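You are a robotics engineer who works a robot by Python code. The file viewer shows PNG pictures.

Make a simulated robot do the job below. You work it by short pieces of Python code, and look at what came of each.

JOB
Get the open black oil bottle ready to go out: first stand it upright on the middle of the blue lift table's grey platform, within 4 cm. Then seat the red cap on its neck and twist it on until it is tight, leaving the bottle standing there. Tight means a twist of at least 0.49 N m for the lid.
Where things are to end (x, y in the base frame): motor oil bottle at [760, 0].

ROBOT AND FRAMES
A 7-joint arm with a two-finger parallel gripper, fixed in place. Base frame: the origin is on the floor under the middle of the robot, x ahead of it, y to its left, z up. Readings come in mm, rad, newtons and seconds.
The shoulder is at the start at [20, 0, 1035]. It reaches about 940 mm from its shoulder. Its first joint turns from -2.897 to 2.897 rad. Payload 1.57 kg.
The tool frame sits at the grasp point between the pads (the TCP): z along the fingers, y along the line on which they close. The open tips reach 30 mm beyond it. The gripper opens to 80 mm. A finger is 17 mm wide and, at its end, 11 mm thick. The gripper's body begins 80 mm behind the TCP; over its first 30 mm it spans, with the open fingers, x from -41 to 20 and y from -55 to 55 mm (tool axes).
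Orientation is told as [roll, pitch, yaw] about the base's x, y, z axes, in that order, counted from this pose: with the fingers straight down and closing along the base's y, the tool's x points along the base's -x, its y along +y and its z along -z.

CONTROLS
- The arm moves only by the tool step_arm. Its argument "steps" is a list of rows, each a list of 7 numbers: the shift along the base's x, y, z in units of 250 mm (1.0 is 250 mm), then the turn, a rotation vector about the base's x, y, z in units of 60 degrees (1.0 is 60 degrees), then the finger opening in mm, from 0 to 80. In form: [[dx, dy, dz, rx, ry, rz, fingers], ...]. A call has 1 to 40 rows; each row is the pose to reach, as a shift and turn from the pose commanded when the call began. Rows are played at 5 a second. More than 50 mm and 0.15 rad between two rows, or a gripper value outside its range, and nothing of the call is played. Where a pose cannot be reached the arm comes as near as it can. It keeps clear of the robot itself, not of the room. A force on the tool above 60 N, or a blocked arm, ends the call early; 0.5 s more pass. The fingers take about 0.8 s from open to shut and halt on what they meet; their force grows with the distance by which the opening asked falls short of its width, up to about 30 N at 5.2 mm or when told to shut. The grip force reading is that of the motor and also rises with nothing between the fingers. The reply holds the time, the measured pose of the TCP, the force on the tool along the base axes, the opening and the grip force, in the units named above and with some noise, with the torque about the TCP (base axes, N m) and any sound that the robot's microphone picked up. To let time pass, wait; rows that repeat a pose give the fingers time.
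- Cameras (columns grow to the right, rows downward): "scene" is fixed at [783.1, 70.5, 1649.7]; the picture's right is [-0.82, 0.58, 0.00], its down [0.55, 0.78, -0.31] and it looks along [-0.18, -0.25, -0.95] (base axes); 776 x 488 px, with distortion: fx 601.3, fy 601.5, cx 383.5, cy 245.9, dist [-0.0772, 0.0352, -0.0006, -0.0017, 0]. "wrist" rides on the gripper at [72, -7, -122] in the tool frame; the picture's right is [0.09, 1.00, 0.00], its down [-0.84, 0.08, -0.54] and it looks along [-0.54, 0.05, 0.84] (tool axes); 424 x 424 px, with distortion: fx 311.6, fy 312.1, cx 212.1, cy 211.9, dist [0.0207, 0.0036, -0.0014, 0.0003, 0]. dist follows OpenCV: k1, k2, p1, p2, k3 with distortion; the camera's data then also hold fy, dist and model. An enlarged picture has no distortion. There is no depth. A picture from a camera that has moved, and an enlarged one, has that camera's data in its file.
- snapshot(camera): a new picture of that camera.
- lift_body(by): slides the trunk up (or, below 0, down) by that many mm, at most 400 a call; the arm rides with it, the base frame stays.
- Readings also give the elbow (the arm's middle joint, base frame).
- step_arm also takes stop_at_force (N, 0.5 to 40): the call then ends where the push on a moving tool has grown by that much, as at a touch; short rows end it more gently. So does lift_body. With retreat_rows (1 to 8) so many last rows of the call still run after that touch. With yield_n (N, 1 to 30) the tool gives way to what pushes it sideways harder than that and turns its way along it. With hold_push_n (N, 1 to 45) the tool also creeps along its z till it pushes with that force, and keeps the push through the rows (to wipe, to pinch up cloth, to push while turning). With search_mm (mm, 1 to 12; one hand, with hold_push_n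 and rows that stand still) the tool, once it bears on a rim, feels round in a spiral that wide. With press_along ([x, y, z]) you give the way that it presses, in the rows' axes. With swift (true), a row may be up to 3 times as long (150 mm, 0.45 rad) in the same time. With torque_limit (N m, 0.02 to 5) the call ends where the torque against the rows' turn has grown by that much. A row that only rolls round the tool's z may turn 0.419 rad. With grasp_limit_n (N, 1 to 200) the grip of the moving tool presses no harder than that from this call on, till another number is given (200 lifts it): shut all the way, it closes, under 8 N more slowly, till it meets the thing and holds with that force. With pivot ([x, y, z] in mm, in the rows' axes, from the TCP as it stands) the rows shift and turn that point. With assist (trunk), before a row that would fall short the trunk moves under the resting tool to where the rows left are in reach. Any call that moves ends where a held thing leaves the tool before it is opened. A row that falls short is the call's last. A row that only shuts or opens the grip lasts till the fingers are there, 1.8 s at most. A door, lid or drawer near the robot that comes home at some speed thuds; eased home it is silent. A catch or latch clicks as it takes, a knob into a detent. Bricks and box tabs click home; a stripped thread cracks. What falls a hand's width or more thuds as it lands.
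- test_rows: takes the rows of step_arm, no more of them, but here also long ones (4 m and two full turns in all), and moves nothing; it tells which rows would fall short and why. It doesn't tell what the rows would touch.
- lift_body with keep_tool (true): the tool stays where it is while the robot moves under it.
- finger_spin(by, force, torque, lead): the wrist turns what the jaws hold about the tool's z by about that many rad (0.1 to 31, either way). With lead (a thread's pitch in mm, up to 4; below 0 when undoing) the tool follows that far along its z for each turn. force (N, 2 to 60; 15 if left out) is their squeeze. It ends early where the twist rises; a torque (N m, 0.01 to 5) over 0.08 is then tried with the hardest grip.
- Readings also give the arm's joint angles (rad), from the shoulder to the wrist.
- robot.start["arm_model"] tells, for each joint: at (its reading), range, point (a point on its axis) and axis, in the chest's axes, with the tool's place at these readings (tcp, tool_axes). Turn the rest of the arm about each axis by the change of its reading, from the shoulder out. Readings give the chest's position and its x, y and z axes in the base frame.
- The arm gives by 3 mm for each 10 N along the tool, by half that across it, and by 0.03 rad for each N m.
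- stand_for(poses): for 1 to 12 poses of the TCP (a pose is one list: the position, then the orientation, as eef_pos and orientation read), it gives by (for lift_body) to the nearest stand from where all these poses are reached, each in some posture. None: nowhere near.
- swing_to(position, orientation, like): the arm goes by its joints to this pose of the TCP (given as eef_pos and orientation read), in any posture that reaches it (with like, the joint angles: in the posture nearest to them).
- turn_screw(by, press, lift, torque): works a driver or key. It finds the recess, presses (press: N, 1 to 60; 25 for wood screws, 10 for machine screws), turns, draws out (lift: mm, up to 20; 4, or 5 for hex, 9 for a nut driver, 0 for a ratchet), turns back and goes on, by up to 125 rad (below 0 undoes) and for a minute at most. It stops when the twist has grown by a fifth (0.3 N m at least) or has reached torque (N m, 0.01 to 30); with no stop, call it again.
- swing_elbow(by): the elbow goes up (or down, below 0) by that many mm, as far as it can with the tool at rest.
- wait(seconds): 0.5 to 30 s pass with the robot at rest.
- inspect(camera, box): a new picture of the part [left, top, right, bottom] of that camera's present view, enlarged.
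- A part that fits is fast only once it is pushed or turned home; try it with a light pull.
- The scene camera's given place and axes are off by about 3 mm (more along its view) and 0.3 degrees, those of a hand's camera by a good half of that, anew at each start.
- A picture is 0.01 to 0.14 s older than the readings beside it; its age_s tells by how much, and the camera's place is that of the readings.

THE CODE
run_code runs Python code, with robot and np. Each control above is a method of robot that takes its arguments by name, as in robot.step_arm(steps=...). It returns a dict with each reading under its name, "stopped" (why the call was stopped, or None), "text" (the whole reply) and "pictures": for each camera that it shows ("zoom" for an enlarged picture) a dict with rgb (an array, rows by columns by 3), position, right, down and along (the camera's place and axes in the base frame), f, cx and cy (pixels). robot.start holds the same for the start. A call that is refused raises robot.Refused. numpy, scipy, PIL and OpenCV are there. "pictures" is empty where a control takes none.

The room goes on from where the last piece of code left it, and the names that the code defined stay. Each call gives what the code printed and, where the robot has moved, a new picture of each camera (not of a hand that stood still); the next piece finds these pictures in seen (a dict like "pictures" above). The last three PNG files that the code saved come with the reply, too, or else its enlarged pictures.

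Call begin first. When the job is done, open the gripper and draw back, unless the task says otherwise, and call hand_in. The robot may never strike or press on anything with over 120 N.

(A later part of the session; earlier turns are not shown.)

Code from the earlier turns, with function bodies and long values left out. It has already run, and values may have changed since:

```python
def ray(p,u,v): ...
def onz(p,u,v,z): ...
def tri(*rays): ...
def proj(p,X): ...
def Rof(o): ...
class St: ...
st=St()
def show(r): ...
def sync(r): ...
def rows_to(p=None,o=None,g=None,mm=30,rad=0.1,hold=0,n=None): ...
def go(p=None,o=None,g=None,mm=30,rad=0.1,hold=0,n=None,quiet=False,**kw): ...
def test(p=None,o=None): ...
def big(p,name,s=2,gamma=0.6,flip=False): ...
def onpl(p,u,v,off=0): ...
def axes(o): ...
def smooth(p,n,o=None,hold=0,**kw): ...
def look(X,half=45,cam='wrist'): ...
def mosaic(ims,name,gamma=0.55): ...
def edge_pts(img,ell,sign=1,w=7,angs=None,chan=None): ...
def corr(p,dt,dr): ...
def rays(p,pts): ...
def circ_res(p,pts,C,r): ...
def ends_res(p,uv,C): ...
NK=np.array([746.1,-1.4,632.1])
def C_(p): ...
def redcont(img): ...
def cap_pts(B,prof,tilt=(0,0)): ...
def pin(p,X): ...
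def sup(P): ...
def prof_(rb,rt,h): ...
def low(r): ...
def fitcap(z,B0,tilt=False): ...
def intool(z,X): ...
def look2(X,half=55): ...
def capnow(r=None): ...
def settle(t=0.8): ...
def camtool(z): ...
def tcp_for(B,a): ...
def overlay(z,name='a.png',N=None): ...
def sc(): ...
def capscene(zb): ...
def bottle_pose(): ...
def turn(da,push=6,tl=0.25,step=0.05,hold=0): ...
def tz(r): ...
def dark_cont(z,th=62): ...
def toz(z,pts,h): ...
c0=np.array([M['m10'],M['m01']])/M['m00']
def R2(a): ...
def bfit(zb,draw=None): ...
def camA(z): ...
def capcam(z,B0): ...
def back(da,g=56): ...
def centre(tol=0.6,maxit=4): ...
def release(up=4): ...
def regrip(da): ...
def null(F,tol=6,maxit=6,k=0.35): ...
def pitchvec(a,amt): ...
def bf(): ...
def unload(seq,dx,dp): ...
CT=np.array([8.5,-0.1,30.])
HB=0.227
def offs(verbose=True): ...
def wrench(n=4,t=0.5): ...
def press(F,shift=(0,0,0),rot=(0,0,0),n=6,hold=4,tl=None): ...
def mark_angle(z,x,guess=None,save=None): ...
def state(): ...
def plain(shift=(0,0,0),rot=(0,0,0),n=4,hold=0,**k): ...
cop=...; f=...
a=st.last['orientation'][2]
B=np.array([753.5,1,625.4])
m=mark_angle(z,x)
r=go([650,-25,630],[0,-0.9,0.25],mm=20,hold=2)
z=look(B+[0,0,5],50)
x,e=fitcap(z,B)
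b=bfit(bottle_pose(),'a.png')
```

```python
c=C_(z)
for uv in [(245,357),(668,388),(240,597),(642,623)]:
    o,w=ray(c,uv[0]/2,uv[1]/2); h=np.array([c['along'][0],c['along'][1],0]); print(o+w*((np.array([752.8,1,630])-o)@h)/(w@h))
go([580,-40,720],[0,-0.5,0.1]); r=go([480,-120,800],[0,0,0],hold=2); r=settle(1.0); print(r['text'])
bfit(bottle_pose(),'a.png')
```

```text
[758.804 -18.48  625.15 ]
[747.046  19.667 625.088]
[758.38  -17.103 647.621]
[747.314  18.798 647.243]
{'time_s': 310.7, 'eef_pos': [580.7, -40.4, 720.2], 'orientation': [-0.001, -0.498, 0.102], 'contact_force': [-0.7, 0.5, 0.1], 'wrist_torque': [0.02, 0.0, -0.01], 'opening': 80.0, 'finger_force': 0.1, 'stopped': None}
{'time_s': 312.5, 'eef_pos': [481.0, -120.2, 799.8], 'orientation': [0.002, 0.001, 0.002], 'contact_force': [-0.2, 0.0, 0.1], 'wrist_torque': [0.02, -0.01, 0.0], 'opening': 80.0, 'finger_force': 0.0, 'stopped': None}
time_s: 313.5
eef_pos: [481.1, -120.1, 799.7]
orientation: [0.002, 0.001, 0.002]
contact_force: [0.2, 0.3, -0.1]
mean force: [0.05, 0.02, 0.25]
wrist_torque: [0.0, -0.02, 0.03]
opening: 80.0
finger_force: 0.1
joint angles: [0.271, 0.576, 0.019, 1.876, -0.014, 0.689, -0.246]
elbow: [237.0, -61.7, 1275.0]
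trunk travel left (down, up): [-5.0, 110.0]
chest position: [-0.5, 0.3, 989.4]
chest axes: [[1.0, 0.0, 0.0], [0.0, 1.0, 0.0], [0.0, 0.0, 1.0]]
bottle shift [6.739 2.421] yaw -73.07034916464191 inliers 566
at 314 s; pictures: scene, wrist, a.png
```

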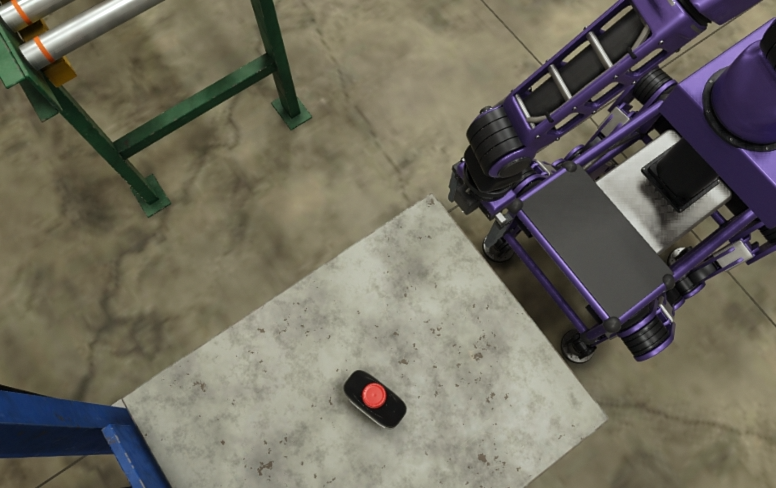

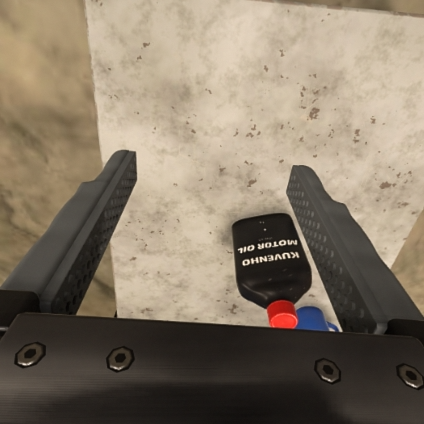

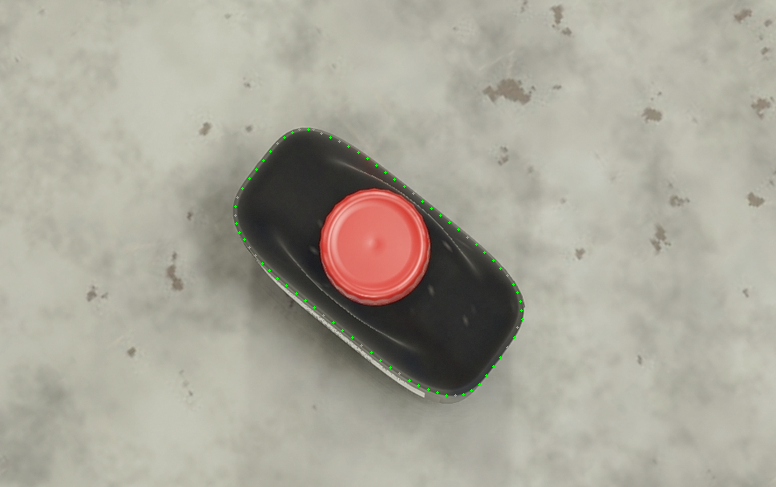

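Request:
hand_in()

```text
Handed in.
```

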